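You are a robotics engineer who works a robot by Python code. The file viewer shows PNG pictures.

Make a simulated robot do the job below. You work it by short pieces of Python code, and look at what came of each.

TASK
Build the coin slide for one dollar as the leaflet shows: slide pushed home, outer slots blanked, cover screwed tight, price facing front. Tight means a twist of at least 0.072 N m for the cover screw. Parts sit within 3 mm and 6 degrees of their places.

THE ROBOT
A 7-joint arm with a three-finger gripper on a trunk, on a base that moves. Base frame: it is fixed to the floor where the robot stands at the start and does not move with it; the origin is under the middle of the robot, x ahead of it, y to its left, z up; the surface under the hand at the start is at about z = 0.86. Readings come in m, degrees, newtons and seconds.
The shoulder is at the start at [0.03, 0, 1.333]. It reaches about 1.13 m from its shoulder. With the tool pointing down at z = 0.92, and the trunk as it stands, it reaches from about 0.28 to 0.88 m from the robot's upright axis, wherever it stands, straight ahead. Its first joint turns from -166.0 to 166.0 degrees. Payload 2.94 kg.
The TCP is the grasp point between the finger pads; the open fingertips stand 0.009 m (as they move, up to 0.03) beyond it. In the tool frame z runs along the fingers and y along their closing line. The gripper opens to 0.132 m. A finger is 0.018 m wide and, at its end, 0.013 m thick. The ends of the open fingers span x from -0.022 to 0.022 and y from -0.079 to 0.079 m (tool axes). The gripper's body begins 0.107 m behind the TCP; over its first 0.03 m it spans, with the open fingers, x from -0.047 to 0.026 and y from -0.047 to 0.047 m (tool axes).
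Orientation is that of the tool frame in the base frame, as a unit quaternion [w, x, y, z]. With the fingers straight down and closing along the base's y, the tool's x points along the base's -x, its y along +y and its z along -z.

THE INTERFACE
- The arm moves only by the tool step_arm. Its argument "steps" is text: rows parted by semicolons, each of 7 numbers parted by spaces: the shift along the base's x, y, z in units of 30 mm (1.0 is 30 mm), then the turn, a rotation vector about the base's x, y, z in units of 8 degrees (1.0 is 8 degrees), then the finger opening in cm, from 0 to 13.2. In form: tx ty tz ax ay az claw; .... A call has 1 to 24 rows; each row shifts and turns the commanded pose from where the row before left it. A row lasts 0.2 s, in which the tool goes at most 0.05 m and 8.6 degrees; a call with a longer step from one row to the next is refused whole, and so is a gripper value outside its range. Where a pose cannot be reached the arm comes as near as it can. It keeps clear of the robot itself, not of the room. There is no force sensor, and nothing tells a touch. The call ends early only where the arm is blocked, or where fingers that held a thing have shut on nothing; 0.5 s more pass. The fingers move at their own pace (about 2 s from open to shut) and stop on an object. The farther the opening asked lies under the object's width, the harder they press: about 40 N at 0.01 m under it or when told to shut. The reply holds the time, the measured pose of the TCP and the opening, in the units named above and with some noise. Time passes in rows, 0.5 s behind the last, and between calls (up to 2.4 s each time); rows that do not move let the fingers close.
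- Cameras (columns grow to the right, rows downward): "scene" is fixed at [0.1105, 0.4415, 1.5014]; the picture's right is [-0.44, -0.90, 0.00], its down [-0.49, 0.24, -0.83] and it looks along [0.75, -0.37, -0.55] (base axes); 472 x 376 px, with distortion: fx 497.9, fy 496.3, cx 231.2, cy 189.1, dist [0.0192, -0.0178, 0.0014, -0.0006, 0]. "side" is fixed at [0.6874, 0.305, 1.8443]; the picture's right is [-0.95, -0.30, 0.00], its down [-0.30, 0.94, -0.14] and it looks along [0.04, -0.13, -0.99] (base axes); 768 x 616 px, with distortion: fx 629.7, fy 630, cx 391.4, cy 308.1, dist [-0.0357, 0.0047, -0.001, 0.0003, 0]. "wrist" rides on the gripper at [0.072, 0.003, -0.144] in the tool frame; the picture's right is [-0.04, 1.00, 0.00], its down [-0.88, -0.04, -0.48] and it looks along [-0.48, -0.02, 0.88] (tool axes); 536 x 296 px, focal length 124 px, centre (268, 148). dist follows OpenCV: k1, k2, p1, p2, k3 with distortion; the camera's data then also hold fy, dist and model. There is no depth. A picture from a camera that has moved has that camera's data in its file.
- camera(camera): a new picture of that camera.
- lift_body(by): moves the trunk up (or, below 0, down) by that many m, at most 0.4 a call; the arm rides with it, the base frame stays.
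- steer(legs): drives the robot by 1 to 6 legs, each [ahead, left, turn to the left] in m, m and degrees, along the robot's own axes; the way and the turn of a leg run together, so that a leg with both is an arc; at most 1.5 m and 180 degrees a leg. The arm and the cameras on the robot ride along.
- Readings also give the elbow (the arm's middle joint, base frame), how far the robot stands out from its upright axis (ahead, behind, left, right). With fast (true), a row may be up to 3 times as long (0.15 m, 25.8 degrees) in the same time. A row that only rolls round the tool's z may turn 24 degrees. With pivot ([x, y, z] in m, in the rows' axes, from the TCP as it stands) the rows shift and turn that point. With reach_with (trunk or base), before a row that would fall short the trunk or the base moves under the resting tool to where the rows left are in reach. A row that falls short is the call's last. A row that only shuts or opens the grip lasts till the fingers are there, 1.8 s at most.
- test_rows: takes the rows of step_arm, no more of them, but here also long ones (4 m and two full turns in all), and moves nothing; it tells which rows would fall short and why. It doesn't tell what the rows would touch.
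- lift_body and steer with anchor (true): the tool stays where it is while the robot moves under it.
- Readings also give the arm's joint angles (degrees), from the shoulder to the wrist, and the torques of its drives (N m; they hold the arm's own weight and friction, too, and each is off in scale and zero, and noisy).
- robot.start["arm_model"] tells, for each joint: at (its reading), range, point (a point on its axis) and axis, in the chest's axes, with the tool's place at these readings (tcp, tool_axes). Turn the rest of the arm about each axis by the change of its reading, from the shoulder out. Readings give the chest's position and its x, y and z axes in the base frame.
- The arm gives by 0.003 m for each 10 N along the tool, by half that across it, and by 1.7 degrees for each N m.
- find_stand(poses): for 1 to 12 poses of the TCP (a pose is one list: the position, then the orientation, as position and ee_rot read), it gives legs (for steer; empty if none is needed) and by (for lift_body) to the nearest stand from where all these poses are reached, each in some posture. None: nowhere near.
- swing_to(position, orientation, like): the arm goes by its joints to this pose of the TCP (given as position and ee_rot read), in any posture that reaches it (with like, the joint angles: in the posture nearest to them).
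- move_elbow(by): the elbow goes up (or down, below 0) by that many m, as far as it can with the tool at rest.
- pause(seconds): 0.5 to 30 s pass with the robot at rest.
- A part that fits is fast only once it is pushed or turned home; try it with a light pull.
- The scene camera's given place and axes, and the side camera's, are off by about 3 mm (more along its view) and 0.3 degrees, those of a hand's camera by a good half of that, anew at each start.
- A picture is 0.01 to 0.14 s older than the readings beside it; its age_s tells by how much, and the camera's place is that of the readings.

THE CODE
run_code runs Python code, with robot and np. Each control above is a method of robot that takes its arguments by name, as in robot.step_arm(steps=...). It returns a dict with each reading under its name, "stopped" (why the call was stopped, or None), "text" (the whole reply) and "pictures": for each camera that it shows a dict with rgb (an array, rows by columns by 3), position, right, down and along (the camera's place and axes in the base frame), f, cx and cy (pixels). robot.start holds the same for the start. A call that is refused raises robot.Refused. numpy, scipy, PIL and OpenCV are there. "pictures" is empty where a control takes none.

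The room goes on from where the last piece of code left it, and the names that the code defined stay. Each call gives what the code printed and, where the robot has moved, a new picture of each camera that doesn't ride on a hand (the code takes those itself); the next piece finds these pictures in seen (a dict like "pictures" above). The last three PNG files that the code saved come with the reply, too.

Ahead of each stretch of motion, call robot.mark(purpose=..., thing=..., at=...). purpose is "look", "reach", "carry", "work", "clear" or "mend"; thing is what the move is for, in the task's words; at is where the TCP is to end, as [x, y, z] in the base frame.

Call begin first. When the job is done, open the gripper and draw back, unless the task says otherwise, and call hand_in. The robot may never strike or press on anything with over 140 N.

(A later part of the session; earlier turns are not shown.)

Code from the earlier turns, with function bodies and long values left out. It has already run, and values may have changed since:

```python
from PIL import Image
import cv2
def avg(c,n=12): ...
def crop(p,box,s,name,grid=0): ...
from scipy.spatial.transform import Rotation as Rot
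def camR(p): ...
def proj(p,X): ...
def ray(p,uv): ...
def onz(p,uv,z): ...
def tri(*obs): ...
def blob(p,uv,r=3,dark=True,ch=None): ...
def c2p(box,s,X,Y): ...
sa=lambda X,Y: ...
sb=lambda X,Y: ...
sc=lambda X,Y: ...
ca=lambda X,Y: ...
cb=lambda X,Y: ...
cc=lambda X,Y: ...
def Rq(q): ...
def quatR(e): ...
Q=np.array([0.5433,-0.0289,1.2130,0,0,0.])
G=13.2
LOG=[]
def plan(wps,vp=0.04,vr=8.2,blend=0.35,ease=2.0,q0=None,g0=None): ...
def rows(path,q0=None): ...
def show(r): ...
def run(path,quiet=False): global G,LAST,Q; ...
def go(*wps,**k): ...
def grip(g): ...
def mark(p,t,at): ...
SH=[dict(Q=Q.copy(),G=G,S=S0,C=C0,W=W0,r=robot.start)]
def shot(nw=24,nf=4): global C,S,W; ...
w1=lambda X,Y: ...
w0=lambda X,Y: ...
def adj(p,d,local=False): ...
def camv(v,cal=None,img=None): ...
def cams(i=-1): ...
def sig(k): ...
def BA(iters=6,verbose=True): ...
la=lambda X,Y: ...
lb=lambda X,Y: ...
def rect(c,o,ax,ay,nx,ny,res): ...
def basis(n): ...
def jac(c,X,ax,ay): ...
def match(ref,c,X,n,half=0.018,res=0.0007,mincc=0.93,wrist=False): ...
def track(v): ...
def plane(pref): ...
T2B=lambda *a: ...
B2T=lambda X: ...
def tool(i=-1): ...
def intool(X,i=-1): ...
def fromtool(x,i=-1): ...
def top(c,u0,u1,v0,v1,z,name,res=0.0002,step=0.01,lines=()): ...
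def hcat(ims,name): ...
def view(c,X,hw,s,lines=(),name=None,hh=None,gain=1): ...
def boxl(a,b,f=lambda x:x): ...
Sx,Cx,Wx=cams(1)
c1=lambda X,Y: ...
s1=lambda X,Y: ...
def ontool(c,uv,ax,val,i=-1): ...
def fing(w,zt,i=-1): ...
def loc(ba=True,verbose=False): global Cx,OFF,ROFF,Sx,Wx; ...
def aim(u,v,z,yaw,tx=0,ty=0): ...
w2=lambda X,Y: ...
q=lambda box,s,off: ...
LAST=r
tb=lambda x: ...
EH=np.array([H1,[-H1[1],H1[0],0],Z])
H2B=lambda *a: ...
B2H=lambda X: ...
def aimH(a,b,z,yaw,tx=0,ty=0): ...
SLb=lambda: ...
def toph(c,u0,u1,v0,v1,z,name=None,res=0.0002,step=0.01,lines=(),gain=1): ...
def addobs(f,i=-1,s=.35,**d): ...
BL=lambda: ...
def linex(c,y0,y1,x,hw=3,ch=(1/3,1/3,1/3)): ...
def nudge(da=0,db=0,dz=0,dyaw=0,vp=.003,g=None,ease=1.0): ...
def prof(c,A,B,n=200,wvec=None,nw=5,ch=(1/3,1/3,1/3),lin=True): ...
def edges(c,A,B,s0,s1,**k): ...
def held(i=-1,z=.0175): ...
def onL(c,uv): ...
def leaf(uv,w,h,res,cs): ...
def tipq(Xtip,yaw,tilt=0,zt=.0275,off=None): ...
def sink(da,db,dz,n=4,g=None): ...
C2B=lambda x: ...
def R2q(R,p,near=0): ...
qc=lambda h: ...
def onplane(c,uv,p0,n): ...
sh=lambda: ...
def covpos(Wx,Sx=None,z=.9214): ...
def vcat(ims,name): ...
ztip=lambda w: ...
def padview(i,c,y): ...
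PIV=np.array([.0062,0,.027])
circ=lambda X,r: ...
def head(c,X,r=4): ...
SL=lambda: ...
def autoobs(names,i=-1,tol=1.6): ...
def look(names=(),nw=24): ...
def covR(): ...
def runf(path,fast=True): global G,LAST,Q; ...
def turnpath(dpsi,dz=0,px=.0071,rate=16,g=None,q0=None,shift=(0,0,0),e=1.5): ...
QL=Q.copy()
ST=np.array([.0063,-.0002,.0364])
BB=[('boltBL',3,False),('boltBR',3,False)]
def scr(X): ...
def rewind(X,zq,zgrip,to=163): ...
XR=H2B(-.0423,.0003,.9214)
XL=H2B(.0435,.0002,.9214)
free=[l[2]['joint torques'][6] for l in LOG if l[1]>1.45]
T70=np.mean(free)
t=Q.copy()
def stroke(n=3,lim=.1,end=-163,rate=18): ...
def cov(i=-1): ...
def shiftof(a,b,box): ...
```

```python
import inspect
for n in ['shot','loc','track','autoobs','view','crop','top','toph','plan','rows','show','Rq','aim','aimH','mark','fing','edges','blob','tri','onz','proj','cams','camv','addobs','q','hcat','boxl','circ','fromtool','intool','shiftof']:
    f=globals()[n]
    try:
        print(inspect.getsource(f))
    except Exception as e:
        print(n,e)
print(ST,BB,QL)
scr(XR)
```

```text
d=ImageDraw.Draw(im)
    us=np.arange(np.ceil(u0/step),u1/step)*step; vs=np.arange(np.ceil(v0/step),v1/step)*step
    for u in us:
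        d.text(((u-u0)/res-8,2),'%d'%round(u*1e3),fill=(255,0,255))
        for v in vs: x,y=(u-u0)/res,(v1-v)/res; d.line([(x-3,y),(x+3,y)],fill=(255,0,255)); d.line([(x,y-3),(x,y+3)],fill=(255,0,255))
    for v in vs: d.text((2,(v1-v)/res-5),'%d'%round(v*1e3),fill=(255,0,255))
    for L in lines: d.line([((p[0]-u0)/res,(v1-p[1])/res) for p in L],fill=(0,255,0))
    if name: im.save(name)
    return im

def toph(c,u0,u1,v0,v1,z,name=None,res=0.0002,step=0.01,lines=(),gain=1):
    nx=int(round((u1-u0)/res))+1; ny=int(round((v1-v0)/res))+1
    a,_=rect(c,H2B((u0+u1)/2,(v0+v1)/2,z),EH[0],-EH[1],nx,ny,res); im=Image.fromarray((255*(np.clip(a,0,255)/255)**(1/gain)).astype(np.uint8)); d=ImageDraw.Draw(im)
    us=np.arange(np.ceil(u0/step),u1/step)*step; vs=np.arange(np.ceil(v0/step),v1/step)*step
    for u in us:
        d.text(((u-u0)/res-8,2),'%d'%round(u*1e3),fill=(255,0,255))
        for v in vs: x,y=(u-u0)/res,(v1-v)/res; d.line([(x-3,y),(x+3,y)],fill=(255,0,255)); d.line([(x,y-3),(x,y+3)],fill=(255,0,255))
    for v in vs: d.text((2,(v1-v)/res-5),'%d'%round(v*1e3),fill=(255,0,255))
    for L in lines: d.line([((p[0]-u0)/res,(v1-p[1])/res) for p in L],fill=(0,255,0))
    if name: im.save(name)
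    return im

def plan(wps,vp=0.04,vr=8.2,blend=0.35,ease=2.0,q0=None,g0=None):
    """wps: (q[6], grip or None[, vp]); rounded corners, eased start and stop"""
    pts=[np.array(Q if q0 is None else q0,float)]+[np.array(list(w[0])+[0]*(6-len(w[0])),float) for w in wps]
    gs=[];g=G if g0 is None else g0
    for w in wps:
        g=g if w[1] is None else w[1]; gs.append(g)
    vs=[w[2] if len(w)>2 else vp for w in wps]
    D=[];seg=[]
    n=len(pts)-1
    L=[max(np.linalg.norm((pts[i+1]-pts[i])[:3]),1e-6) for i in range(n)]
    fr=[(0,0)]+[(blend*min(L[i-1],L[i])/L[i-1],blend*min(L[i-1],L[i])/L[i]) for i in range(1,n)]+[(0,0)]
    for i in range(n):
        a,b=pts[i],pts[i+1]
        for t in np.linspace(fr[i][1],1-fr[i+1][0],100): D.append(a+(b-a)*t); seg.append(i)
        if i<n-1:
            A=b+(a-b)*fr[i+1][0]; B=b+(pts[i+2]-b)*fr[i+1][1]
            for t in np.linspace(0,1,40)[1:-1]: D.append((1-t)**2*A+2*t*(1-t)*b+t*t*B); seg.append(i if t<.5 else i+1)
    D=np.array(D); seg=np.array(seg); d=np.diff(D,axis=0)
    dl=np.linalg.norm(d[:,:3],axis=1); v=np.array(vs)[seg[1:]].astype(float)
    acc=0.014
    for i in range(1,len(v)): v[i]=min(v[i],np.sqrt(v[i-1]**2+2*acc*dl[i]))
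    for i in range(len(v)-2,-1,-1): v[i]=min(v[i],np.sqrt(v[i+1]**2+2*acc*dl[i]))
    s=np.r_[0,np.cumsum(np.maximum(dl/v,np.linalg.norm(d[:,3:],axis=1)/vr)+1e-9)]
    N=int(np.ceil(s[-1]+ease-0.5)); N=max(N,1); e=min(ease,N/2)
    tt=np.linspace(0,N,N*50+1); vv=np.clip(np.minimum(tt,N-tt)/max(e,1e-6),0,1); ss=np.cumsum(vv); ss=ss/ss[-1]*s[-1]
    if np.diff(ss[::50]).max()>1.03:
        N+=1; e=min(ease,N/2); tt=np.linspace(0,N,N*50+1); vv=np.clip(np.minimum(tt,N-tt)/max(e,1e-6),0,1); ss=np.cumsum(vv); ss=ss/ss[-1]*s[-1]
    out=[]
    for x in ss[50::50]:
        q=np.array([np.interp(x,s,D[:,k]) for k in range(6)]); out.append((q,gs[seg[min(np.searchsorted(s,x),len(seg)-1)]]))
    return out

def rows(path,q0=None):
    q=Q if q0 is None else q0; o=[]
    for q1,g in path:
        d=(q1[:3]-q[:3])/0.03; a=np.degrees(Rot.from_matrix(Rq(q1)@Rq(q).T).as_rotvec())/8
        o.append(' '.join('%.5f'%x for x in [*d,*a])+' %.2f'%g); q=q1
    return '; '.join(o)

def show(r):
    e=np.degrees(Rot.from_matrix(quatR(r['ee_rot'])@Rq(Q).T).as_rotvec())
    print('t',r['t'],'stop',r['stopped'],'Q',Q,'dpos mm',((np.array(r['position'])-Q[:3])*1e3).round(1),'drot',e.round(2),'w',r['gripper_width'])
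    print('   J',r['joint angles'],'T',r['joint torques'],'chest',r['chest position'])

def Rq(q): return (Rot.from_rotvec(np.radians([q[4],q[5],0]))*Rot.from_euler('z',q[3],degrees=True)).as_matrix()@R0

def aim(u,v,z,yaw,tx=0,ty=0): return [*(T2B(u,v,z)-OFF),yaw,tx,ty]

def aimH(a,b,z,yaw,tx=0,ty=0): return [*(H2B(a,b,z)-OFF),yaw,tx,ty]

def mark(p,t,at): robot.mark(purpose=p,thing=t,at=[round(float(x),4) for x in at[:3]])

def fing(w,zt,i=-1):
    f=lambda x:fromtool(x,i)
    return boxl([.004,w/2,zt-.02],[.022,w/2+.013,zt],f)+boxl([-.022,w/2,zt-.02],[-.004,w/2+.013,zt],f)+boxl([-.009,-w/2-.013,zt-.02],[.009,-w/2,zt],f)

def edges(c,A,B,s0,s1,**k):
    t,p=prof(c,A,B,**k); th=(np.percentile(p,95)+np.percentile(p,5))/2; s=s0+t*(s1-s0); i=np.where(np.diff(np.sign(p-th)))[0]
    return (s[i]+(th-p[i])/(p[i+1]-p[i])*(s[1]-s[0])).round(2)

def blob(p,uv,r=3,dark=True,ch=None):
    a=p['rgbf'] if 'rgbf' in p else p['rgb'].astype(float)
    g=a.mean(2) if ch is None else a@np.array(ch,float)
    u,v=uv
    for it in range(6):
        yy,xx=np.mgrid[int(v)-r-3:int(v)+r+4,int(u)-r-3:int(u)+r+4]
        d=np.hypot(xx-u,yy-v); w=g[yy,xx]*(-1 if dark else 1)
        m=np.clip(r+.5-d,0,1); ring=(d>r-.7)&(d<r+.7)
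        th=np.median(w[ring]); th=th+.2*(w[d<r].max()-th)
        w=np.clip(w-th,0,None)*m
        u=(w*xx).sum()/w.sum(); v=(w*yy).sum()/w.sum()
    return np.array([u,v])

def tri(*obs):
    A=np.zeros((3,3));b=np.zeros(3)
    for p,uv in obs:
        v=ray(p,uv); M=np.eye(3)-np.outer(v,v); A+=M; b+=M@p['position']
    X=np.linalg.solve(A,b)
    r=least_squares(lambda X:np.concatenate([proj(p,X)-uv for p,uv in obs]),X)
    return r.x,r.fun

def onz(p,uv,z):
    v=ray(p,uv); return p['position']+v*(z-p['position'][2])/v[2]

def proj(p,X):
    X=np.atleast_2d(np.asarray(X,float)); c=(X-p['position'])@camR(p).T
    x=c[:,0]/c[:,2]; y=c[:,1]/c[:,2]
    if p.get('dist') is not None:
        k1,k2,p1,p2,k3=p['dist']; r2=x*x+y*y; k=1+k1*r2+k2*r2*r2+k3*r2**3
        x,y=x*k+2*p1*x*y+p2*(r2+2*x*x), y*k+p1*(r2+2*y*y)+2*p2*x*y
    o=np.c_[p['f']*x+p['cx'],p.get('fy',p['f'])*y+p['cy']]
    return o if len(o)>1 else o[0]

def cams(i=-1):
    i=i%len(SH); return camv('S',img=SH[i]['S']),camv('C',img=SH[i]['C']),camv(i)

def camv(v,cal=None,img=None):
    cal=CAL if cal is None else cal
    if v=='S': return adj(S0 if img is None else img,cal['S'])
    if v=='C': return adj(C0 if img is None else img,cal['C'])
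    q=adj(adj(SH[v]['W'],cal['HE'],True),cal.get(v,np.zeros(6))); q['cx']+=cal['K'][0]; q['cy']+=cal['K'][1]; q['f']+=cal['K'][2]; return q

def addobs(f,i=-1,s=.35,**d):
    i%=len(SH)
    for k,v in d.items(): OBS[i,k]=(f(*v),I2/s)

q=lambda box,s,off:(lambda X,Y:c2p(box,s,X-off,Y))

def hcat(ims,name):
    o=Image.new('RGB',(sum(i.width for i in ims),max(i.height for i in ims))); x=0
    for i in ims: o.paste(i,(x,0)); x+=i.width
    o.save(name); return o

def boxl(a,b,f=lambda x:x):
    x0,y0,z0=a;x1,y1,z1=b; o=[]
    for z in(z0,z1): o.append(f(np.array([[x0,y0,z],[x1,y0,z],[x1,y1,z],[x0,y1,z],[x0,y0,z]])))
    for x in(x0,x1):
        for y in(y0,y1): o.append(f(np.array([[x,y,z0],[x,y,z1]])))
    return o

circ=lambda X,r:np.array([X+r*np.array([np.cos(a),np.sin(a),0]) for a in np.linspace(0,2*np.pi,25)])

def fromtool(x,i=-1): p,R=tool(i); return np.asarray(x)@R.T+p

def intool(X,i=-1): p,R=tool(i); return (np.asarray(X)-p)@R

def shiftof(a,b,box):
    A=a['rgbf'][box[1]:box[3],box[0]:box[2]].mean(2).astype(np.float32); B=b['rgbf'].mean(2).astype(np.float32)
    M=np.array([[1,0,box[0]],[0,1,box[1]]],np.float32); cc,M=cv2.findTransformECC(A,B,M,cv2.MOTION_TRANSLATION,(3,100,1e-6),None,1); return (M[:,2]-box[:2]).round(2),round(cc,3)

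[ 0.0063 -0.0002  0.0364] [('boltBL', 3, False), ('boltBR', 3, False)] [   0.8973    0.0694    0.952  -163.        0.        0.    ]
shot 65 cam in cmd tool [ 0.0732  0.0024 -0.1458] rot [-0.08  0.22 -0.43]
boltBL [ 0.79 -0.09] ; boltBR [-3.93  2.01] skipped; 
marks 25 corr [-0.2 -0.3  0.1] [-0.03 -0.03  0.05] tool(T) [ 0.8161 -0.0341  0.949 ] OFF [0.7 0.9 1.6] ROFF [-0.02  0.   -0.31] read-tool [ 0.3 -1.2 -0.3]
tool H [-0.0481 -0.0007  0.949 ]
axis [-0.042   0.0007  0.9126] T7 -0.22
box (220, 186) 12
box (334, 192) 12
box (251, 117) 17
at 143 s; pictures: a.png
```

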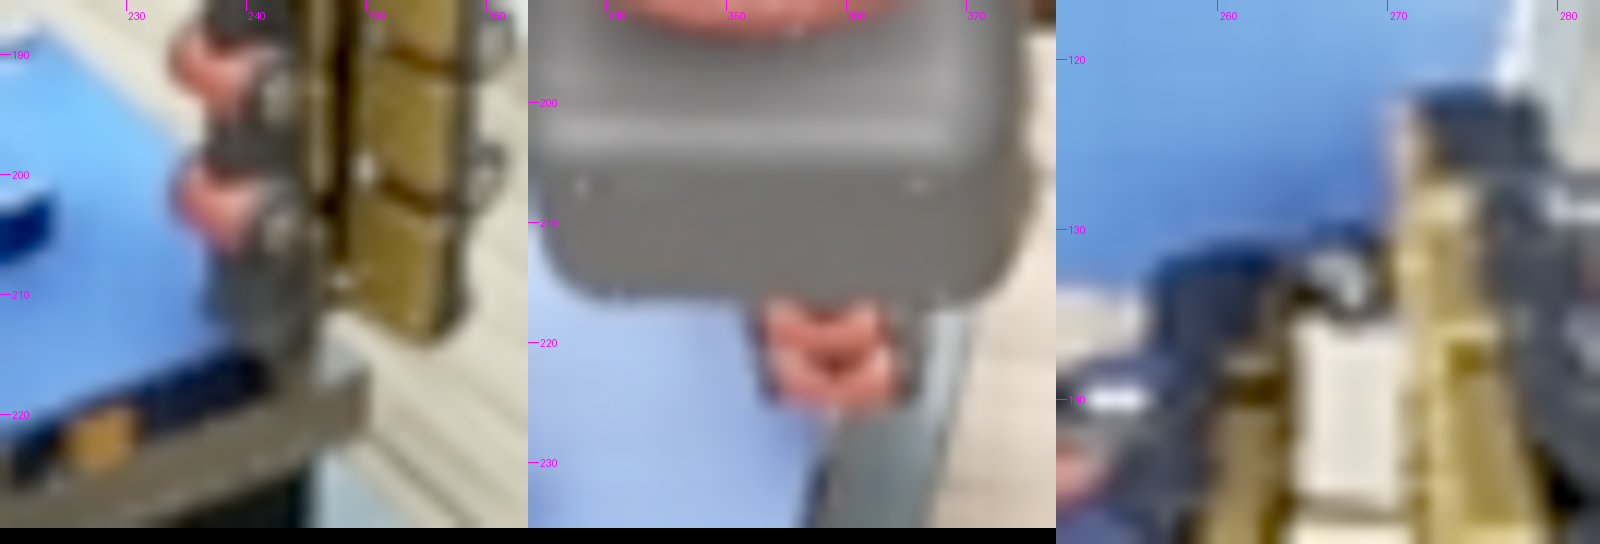

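```python
Image.fromarray(Sx['rgbf'].clip(0,255).astype(np.uint8)).resize((1536,1232),Image.BICUBIC).save('a.png')
Image.fromarray(Cx['rgbf'].clip(0,255).astype(np.uint8)).resize((1416,1128),Image.BICUBIC).save('b.png')
Image.fromarray(Wx['rgbf'].clip(0,255).astype(np.uint8)).resize((1608,888),Image.BICUBIC).save('c.png')
for l in LOG[-14:]: print(l[0],l[1],l[2]['position'],l[2]['gripper_width'],l[2]['joint torques'])
```

```text
[  0.5679   0.0811   0.912  130.       0.       0.    ] 1.7 [0.5689, 0.0809, 0.9129] 0.0164 [0.07, -22.85, -16.94, -0.83, 0.16, -0.32, -0.19]
[  0.5685   0.0812   0.9023 130.       0.       0.    ] 1.7 [0.5683, 0.0812, 0.9027] 0.0164 [-0.36, -22.79, -16.89, -1.04, 0.18, -0.31, -0.22]
[  0.5687   0.0809   0.9034 130.       0.       0.    ] 0 [0.57, 0.0811, 0.9025] 0.0089 [-0.31, -22.55, -16.97, -1.0, 0.05, -0.26, -0.2]
[  0.8125   0.0652   0.962  163.       0.       0.    ] 0 [0.8132, 0.0653, 0.9618] 0.0089 [-0.02, -33.37, -23.29, -6.83, 0.12, -0.38, -0.23]
[  0.8133   0.0639   0.9586 163.       0.       0.    ] 0 [0.8142, 0.0635, 0.9587] 0.0089 [-0.47, -32.96, -22.69, -7.2, 0.12, -0.35, -0.2]
[  0.8138   0.0645   0.9579 163.       0.       0.    ] 0 [0.8148, 0.0637, 0.9583] 0.0089 [-0.35, -33.65, -22.36, -6.52, 0.13, -0.35, -0.23]
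[  0.8134   0.0646   0.9519 163.       0.       0.    ] 0 [0.814, 0.065, 0.9517] 0.0089 [-0.24, -33.79, -22.35, -6.46, 0.05, -0.28, -0.14]
[   0.8137    0.0602    0.9471 -163.        0.        0.    ] 0 [0.8135, 0.0613, 0.9487] 0.0089 [0.4, -32.79, -23.01, -7.72, -0.01, -0.98, -0.23]
[   0.8137    0.0602    0.9505 -163.        0.        0.    ] 1.6 [0.816, 0.0606, 0.9513] 0.0156 [-0.5, -33.81, -22.15, -6.92, 0.04, -0.39, -0.18]
[  0.8137   0.0643   0.949  163.       0.       0.    ] 1.6 [0.8145, 0.0657, 0.9491] 0.0156 [-0.09, -33.79, -22.68, -6.77, 0.13, -0.38, -0.15]
[  0.8138   0.0646   0.9483 163.       0.       0.    ] 0.3 [0.8138, 0.065, 0.9497] 0.0094 [-0.24, -33.93, -23.28, -7.24, 0.17, -0.3, -0.2]
[ 0.8247  0.0683  0.948  54.3333  0.      0.    ] 0.3 [0.8243, 0.0676, 0.9478] 0.0094 [-2.17, -34.64, -24.3, -8.39, 0.53, -1.03, -0.21]
[  0.8247   0.0568   0.9478 -54.3333   0.       0.    ] 0.3 [0.8237, 0.0574, 0.9489] 0.0087 [0.73, -35.27, -25.13, -9.56, -0.1, -1.53, -0.2]
[   0.8138    0.0604    0.9475 -163.        0.        0.    ] 0.3 [0.8148, 0.0601, 0.9487] 0.0087 [0.46, -33.89, -24.42, -8.53, 0.05, -1.08, -0.22]
at 143 s; pictures: a.png, b.png, c.png
```

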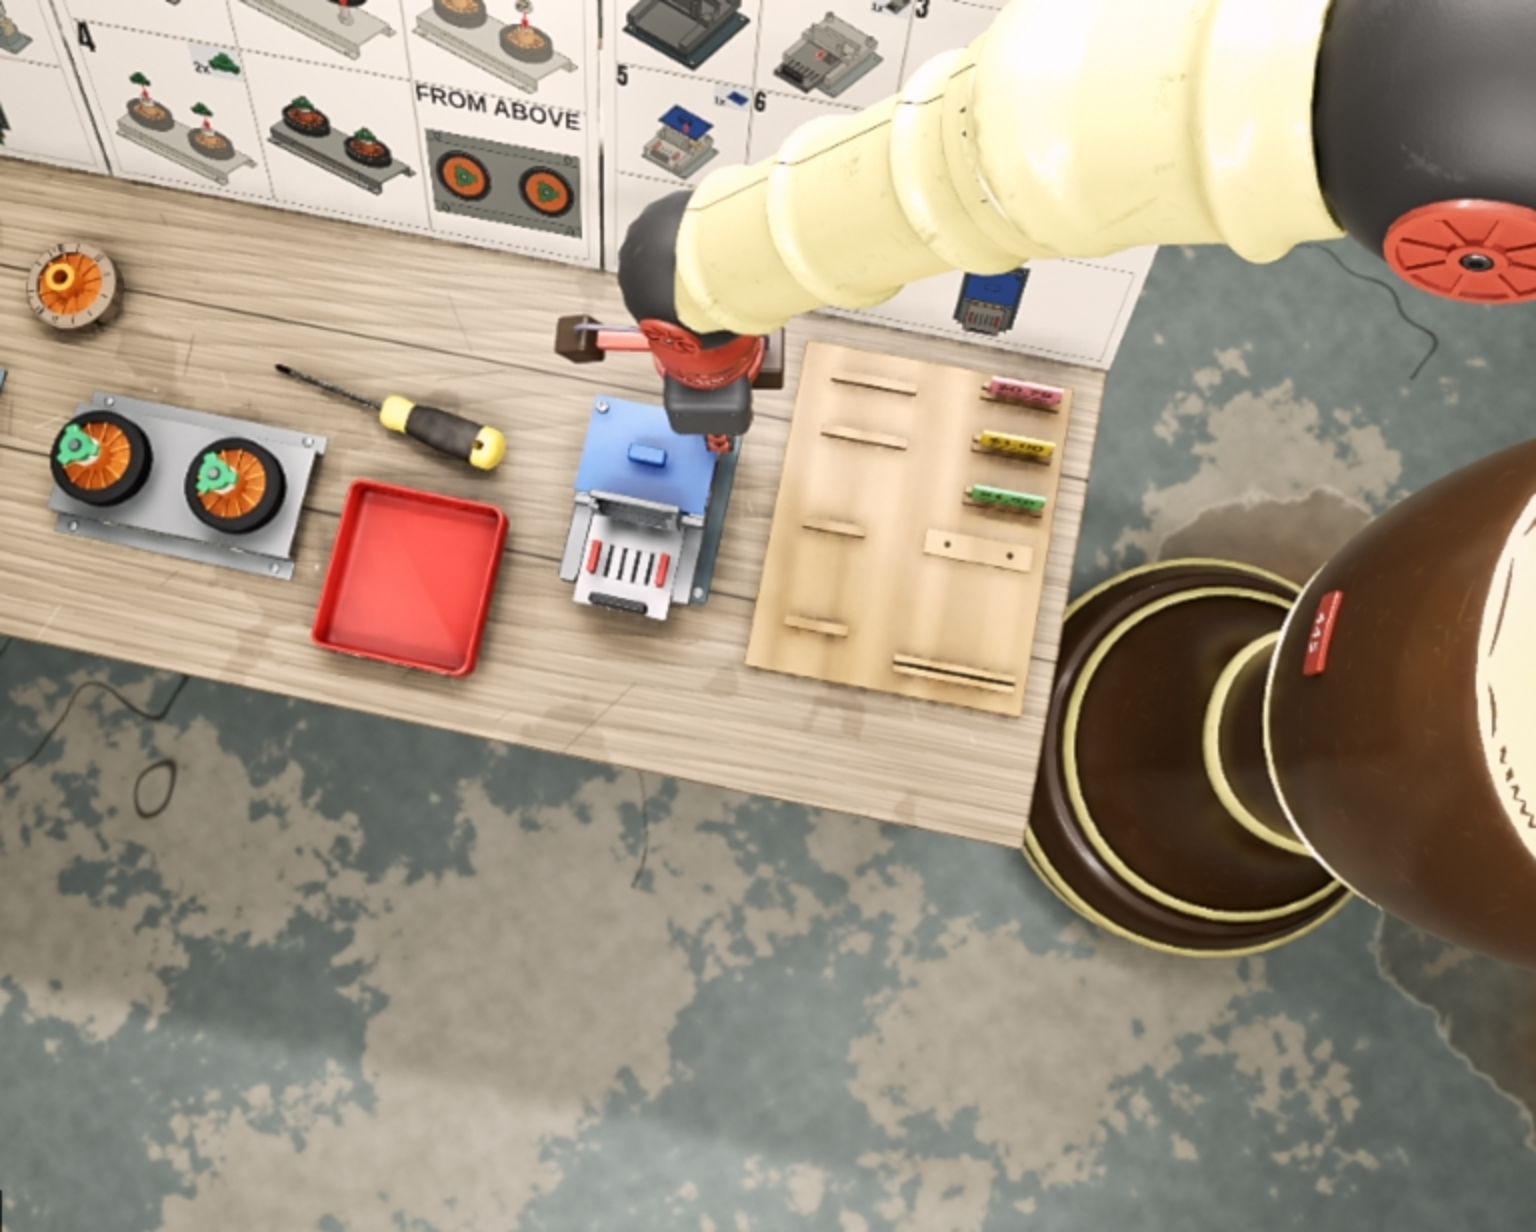

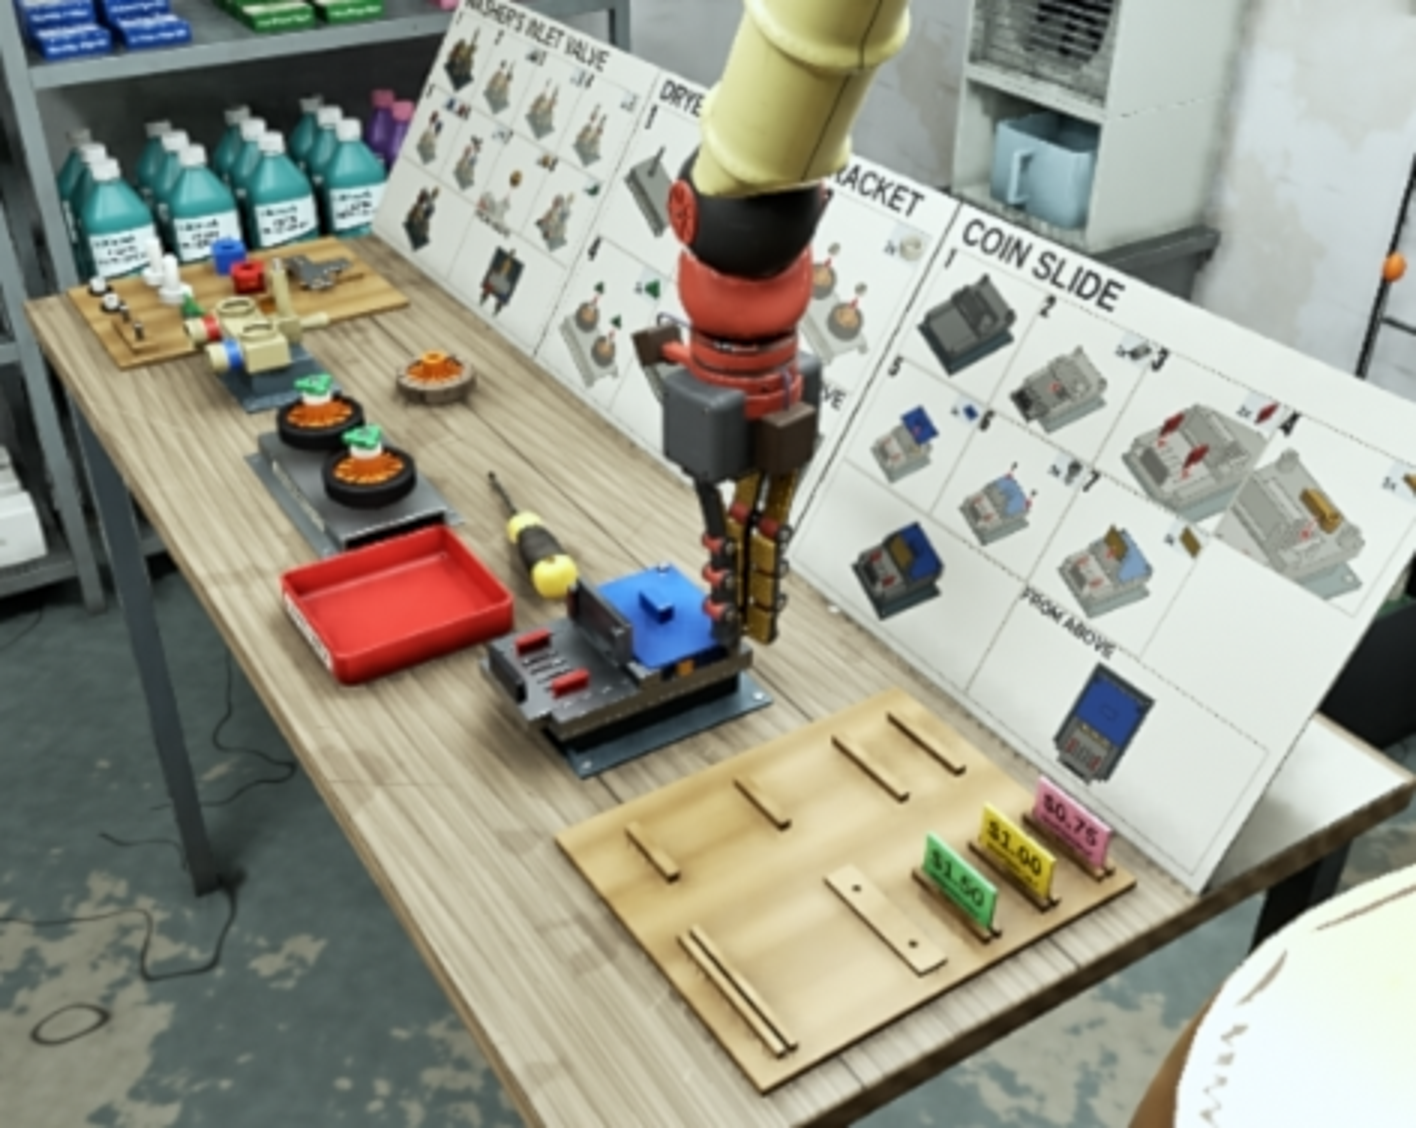

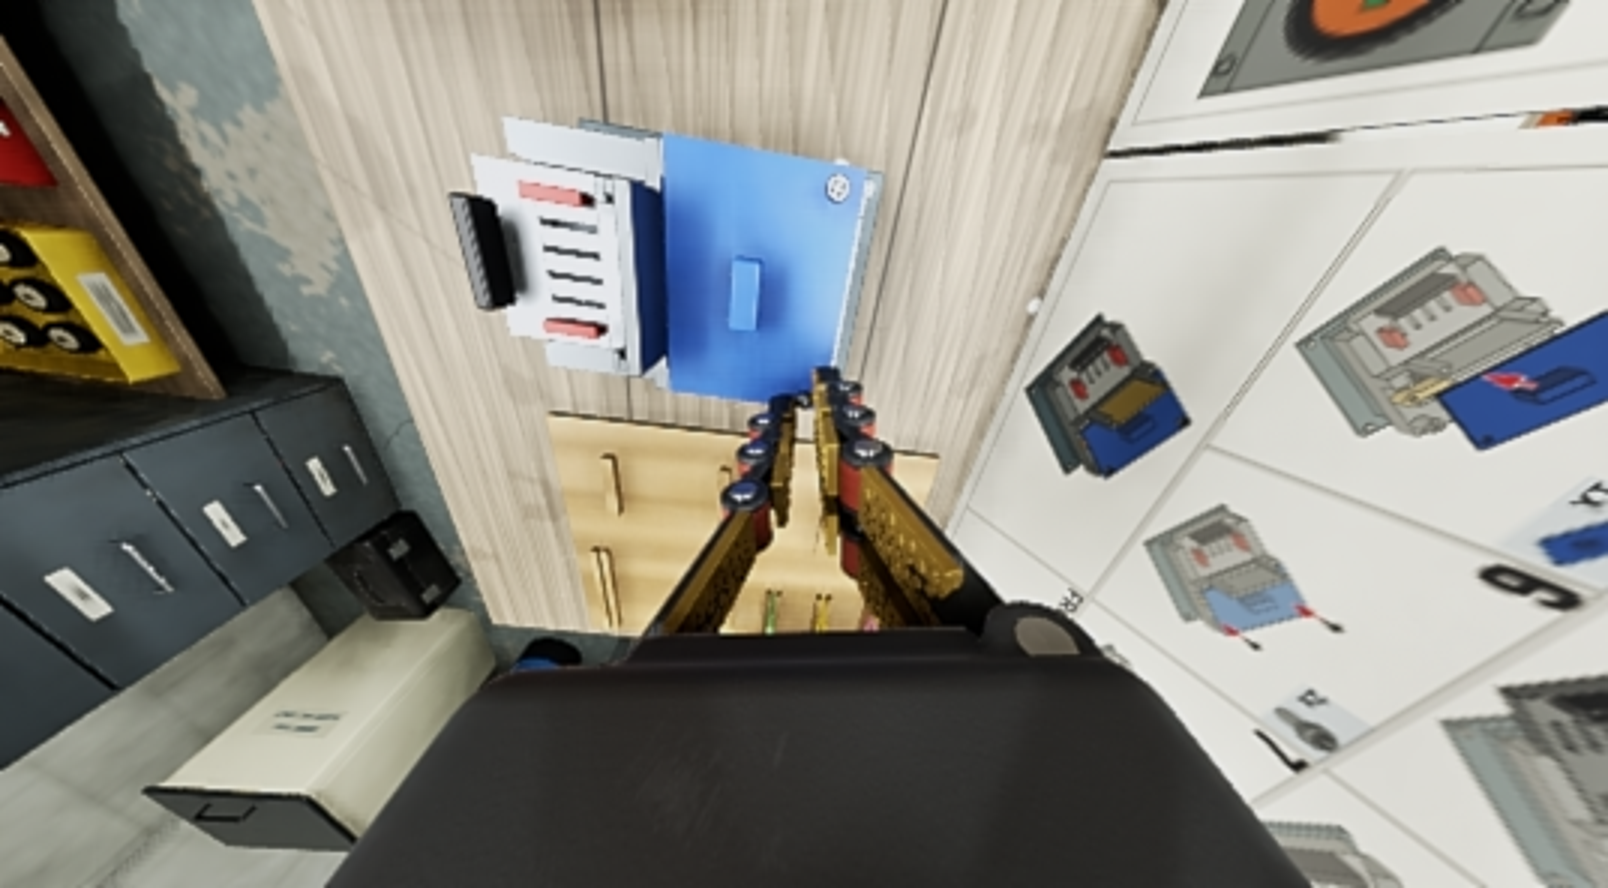

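```python
AM=robot.start['arm_model']
def axes(r):
    P=np.array(AM['point']);A=np.array(AM['axis']);t=np.array(AM['tcp']); d=np.radians(np.array(r['joint angles'])-AM['at'])
    for i in range(7):
        R=Rot.from_rotvec(A[i]*d[i]).as_matrix(); P[i+1:]=(P[i+1:]-P[i])@R.T+P[i]; A[i+1:]=A[i+1:]@R.T; t=R@(t-P[i])+P[i]
    return P,A,t
def force(r,T0,dz=-.027):
    P,A,t=axes(r); t=t+[0,0,dz]; J=np.cross(A,t-P); sg=np.array([.3,.5,.4,.25,.05,.05,.04])
    F,*_=np.linalg.lstsq(J[:6]/sg[:6,None],-(np.array(r['joint torques'])-T0)[:6]/sg[:6],rcond=None); return F
T0=np.mean([l[2]['joint torques'] for l in LOG[-11:-8]]+[LOG[-6][2]['joint torques'],LOG[-5][2]['joint torques']],0); print(T0)
for l in LOG[-11:]: print(l[0][:4],l[1],l[2]['position'],l[2]['gripper_width'],force(l[2],T0).round(1))
for i in range(52,66): print(i,SH[i]['Q'][:4],SH[i]['G'],B2H(tool(i)[0]),B2H(fromtool(ST,i)))
```

```text
[ -0.286 -33.516 -22.634  -6.848   0.108  -0.37   -0.198]
[  0.8125   0.0652   0.962  163.    ] 0 [0.8132, 0.0653, 0.9618] 0.0089 [-0.   0.1 -0.3]
[  0.8133   0.0639   0.9586 163.    ] 0 [0.8142, 0.0635, 0.9587] 0.0089 [-0.  -0.1 -0.1]
[  0.8138   0.0645   0.9579 163.    ] 0 [0.8148, 0.0637, 0.9583] 0.0089 [ 0.1 -0.1  0.3]
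[  0.8134   0.0646   0.9519 163.    ] 0 [0.814, 0.065, 0.9517] 0.0089 [ 0.4  0.3 -0. ]
[   0.8137    0.0602    0.9471 -163.    ] 0 [0.8135, 0.0613, 0.9487] 0.0089 [-2.1  0.9  2. ]
[   0.8137    0.0602    0.9505 -163.    ] 1.6 [0.816, 0.0606, 0.9513] 0.0156 [-0.1  0.2  0.2]
[  0.8137   0.0643   0.949  163.    ] 1.6 [0.8145, 0.0657, 0.9491] 0.0156 [-0.  -0.  -0.1]
[  0.8138   0.0646   0.9483 163.    ] 0.3 [0.8138, 0.065, 0.9497] 0.0094 [ 0.2 -0.3 -1.4]
[ 0.8247  0.0683  0.948  54.3333] 0.3 [0.8243, 0.0676, 0.9478] 0.0094 [-2.3 -2.6 -0.6]
[  0.8247   0.0568   0.9478 -54.3333] 0.3 [0.8237, 0.0574, 0.9489] 0.0087 [-3.9  1.5 -0.6]
[   0.8138    0.0604    0.9475 -163.    ] 0.3 [0.8148, 0.0601, 0.9487] 0.0087 [-2.4  0.7 -0.1]
52 [   0.8975    0.0699    0.9475 -163.    ] 0 [ 0.0373 -0.001   0.949 ] [0.0434 0.0004 0.9126]
53 [   0.8973    0.0694    0.952  -163.    ] 0 [ 0.0373 -0.001   0.949 ] [0.0434 0.0004 0.9126]
54 [  0.5679   0.0811   0.912  130.    ] 1.7 [-0.2906  0.0442  0.9133] [-0.2871  0.0391  0.8769]
55 [  0.5685   0.0812   0.9023 130.    ] 1.7 [-0.2906  0.0447  0.9026] [-0.287   0.0396  0.8662]
56 [  0.5687   0.0809   0.9034 130.    ] 0 [-0.2902  0.0452  0.9034] [-0.2866  0.0401  0.867 ]
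57 [  0.8125   0.0652   0.962  163.    ] 0 [-0.0489  0.004   0.9624] [-0.0432  0.0015  0.926 ]
58 [  0.8133   0.0639   0.9586 163.    ] 0 [-0.0491  0.0019  0.9595] [-0.0434 -0.0005  0.9231]
59 [  0.8138   0.0645   0.9579 163.    ] 0 [-0.0475  0.0025  0.9585] [-0.0418  0.      0.9221]
60 [  0.8134   0.0646   0.9519 163.    ] 0 [-0.0487  0.0032  0.9524] [-0.0429  0.0007  0.916 ]
61 [   0.8137    0.0602    0.9471 -163.    ] 0 [-0.0483 -0.0007  0.9493] [-0.0423  0.0006  0.9129]
62 [  0.8137   0.0643   0.949  163.    ] 1.6 [-0.0482  0.0023  0.9502] [-0.0423 -0.0001  0.9138]
63 [  0.8138   0.0646   0.9483 163.    ] 0.3 [-0.0477  0.0025  0.9493] [-0.0418  0.0002  0.9129]
64 [   0.8138    0.0604    0.9475 -163.    ] 0.3 [-0.0481 -0.0007  0.949 ] [-0.042   0.0007  0.9126]
65 [   0.8138    0.0604    0.9475 -163.    ] 0.3 [-0.0481 -0.0007  0.949 ] [-0.042   0.0007  0.9126]
at 143 s; pictures: none, as the robot has not moved
```

```python
mark('reach','cover screw',[.8134,.0645,.9497])
rewind(XR,.951,.9497); cov(62); cov()
hcat([view(cams(i)[1],XR+[0,0,.005],14,16,gain=1.5) for i in(62,-1)]+[view(cams(i)[2],XR+[0,0,.004],10,22,gain=1.6) for i in(62,-1)],'b.png')
```

```text
t 143.7 stop None Q [   0.8138    0.0604    0.951  -163.        0.        0.    ] dpos mm [ 2.9 -0.7  1.3] drot [-0.13  0.1  -0.32] w 0.0159
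   J [1.9, 40.2, 28.3, 78.0, -0.1, 33.3, 161.5] T [-0.92, -33.55, -22.71, -6.71, 0.06, -0.34, -0.15] chest [0.1589, 0.0819, 1.3316]
t 147.5 stop None Q [  0.8138   0.0646   0.9497 163.       0.       0.    ] dpos mm [ 0.7 -0.5  1.5] drot [-0.08  0.24  0.09] w 0.0159
   J [1.6, 39.6, 29.8, 77.0, 0.1, 33.6, -164.6] T [-0.82, -32.91, -23.28, -7.46, 0.1, -0.24, -0.2] chest [0.1588, 0.0819, 1.3316]
shot 66 cam in cmd tool [ 0.0732  0.003  -0.146 ] rot [ 0.12  0.43 -0.05]
boltBL [0.05 0.26] ; boltBR [ 0.12 -0.4 ] ; 
marks 22 corr [-0.2  0.2 -0.3] [-0.05 -0.   -0.07] tool(T) [ 0.8162 -0.0308  0.9512] OFF [0.4 0.  1.5] ROFF [ 0.04  0.21 -0.05] read-tool [ 0.3 -0.5 -0. ]
tool H [-0.048   0.0026  0.9512]
screw in tool [ 6.2758 -0.1235 25.8222]
box (226, 192) 17
box (251, 116) 17
62 W back [array([-8.61]), array([-8.51])] W left [array([50.01]), array([49.97])] S left [array([49.97]), array([49.97])]
-1 W back [array([-9.69]), array([-9.74])] W left [array([51.59]), array([51.61])] S left [array([51.71]), array([51.79])]
box (228, 194) 16
box (228, 194) 16
box (257, 122) 22
box (257, 122) 22
at 148 s; pictures: scene, side, b.png
```

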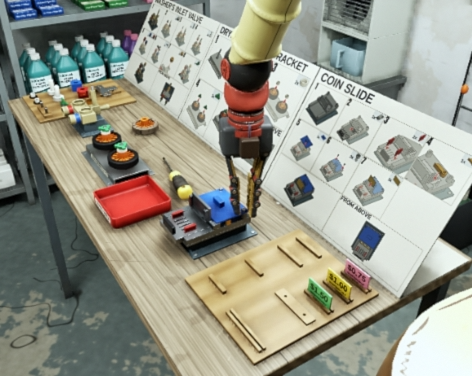

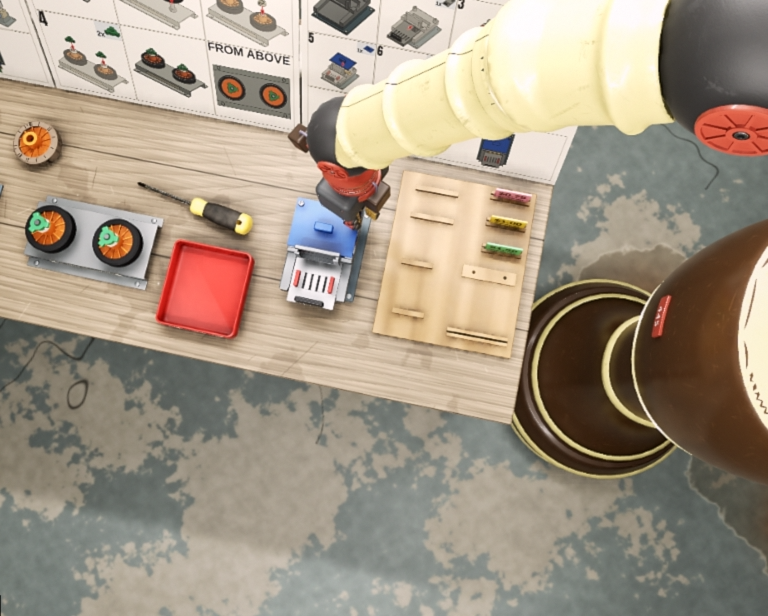

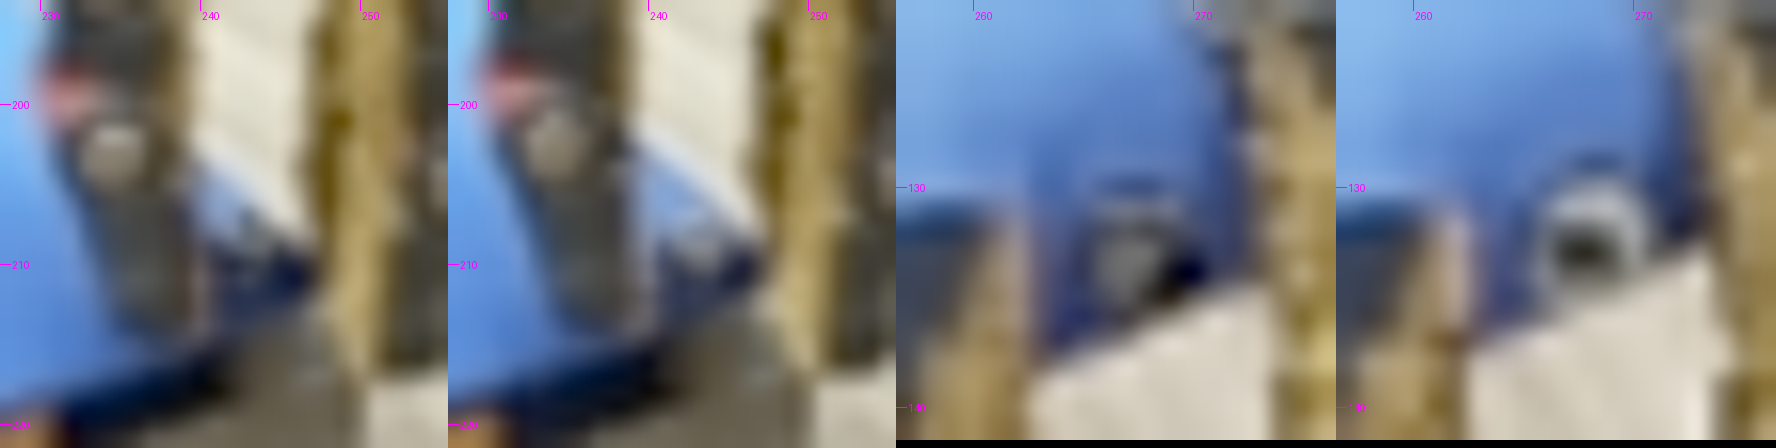

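```python
ims=[]
for i in(62,-1):
    s,c,w=cams(i)
    ims.append(hcat([view(w,X+[0,0,.004],9,22,gain=1.2,lines=[circ(X+[0,0,.004],.00475)]) for X in(XR,XL)]+[view(c,X+[0,0,.004],9,22,gain=1.2,lines=[X,X+[0,0,.006]]) for X in(XR,XL)],'/tmp/x.jpg'))
vcat(ims,'a.png')
hcat([view(cams(i)[2],H2B(0,.02,.92),70,6) for i in(62,-1)],'b.png')
```

```text
box (258, 123) 22
box (226, 60) 22
box (233, 199) 22
box (211, 179) 22
box (258, 123) 22
box (227, 61) 22
box (233, 199) 22
box (211, 179) 22
box (171, 40) 6
box (171, 40) 6
at 148 s; pictures: a.png, b.png
```

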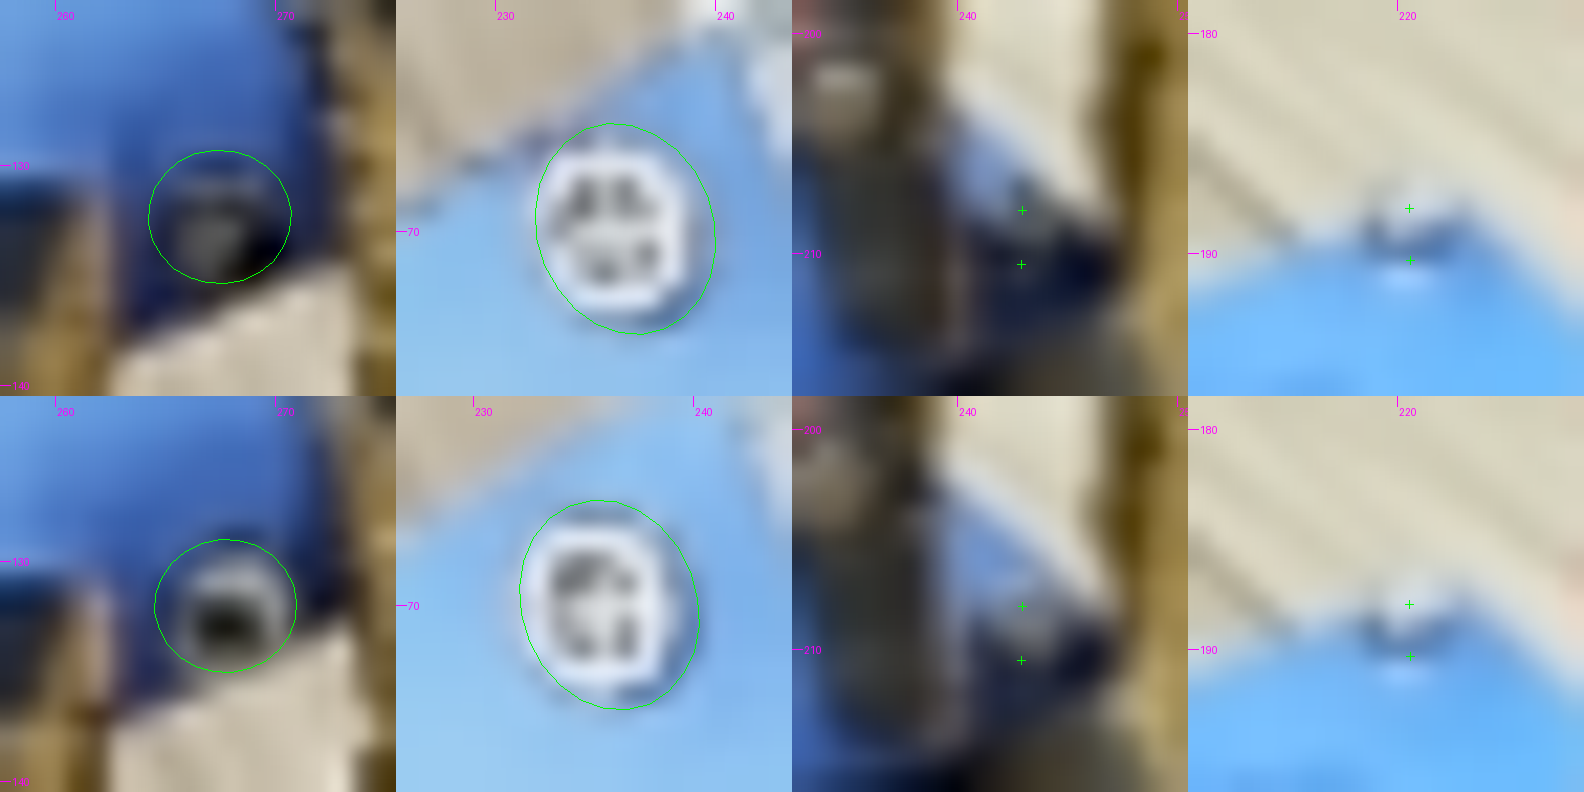

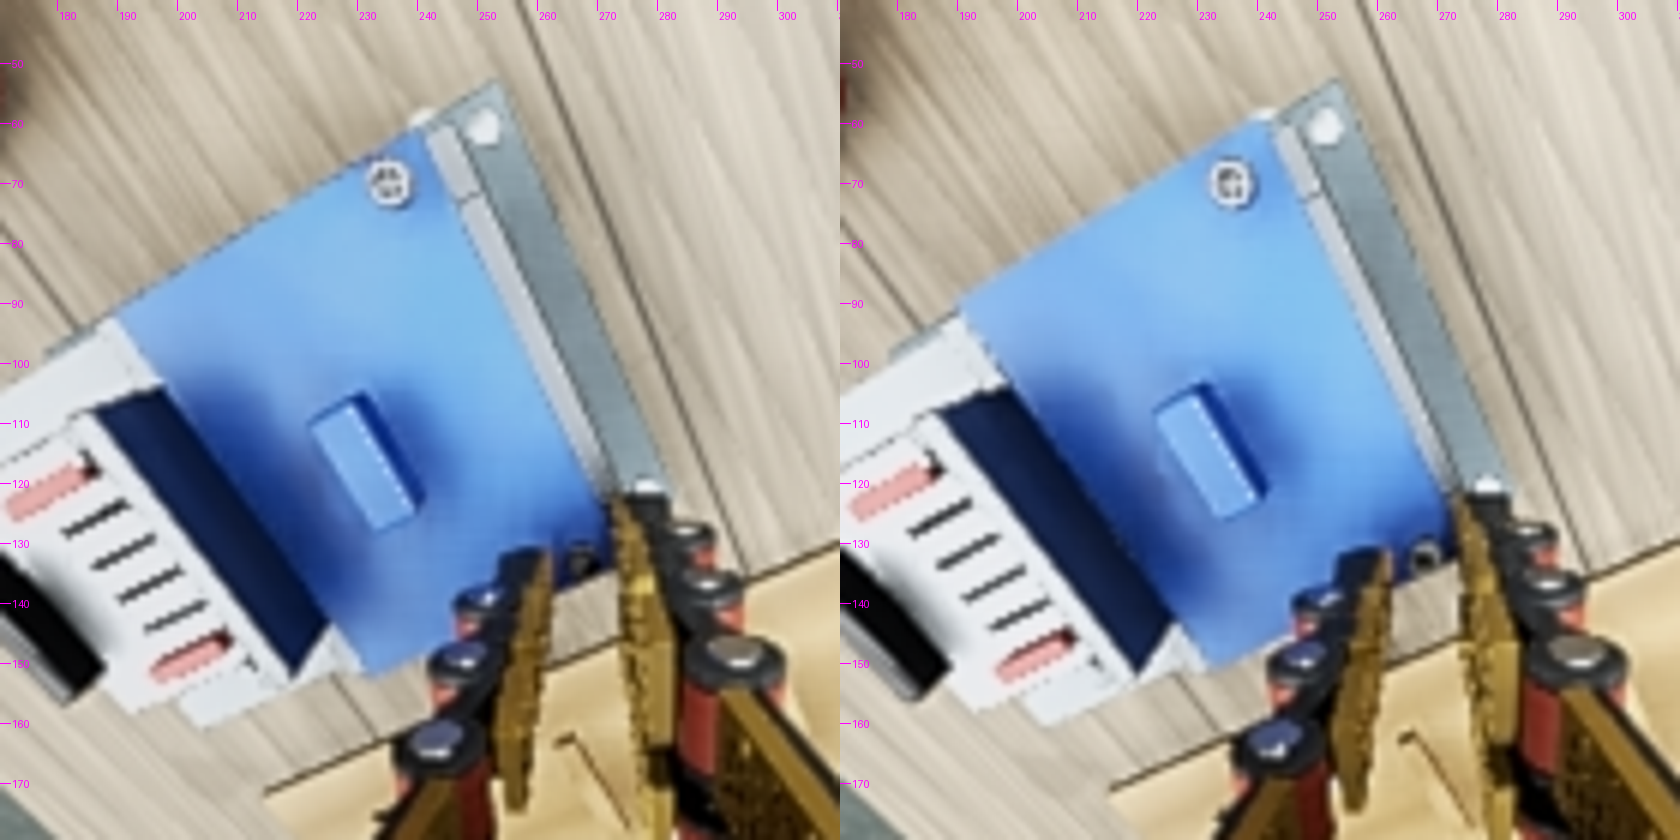

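```python
TF=T0.copy()
def stroke(n=3,lim=.1,end=-163,rate=18,px=.0066,sh=(0,0,0)):
    d=(end-Q[3])/n
    for i in range(n):
        runf(turnpath(d,d/360*.8,rate=rate,px=px,shift=np.array(sh)/n)); tq=LAST['joint torques'][6]-T70; print('twist',round(tq,3),'F',force(LAST,TF).round(1))
        if tq>lim: break
t=Q.copy(); t[2]=.9493; t[0]-=.0003
mark('work','cover screw',t)
run([(t,.3),(t,.3)]); print(force(LAST,TF).round(1))
if LAST['gripper_width']>.0084:
    stroke(3,sh=(-.0005,0,0))
scr(XR); cov()
```

```text
t 148.7 stop None Q [  0.8135   0.0646   0.9493 163.       0.       0.    ] dpos mm [ 1.1 -0.7  0.2] drot [-0.05  0.47  0.2 ] w 0.0089
   J [1.5, 39.7, 29.8, 76.9, -0.1, 33.6, -164.4] T [-1.3, -34.15, -23.05, -7.05, 0.1, -0.38, -0.12] chest [0.1589, 0.0817, 1.3316]
[-0.  -0.4 -0.9]
t 150.7 stop None Q [ 0.8235  0.068   0.9491 54.3333  0.      0.    ] dpos mm [1.5 0.5 1.3] drot [-0.06  0.36 -0.43] w 0.0089
   J [1.3, 40.8, 29.4, 75.2, 0.0, 34.6, -55.3] T [-0.42, -34.93, -24.01, -7.95, 0.14, -0.71, -0.29] chest [0.1588, 0.0819, 1.3316]
twist -0.098 F [-1.2 -0.2 -1.5]
t 153.3 stop None Q [  0.8233   0.0573   0.9488 -54.3333   0.       0.    ] dpos mm [ 1.1 -0.   1. ] drot [-0.26  0.   -0.08] w 0.0089
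   J [2.1, 40.4, 30.0, 75.1, -0.3, 34.2, 52.6] T [-2.78, -33.84, -23.85, -8.02, 0.56, -0.41, -0.14] chest [0.1578, 0.0824, 1.3317]
twist 0.052 F [-0.3 -3.1 -2. ]
t 155.3 stop None Q [   0.813     0.0607    0.9486 -163.        0.        0.    ] dpos mm [1.5 1.5 1.1] drot [-0.31  0.53 -0.2 ] w 0.0089
   J [1.8, 39.2, 30.9, 76.2, -0.5, 33.8, 162.1] T [-2.08, -35.25, -25.83, -9.03, 0.34, -0.53, -0.3] chest [0.1582, 0.0825, 1.3317]
twist -0.108 F [-0.7 -1.8 -4.7]
shot 67 cam in cmd tool [ 0.0744  0.0032 -0.1455] rot [-0.33  0.54 -0.46]
boltBL [0.82 0.04] ; boltBR [-4.01  2.12] skipped; 
marks 25 corr [-0.1  0.4 -0.1] [-0.02  0.01  0.12] tool(T) [ 0.8159 -0.0341  0.9501] OFF [1.3 0.6 1.5] ROFF [-0.25  0.36 -0.27] read-tool [ 0.2  0.9 -0.4]
tool H [-0.0483 -0.0007  0.9501]
axis [-0.0424  0.0005  0.9137] T7 -0.3
box (220, 186) 12
box (334, 192) 12
box (251, 116) 17
-1 W back [array([-9.13]), array([-9.28])] W left [array([51.79]), array([51.78])] S left [array([51.71]), array([51.8])]
at 155 s; pictures: scene, side, a.png
```

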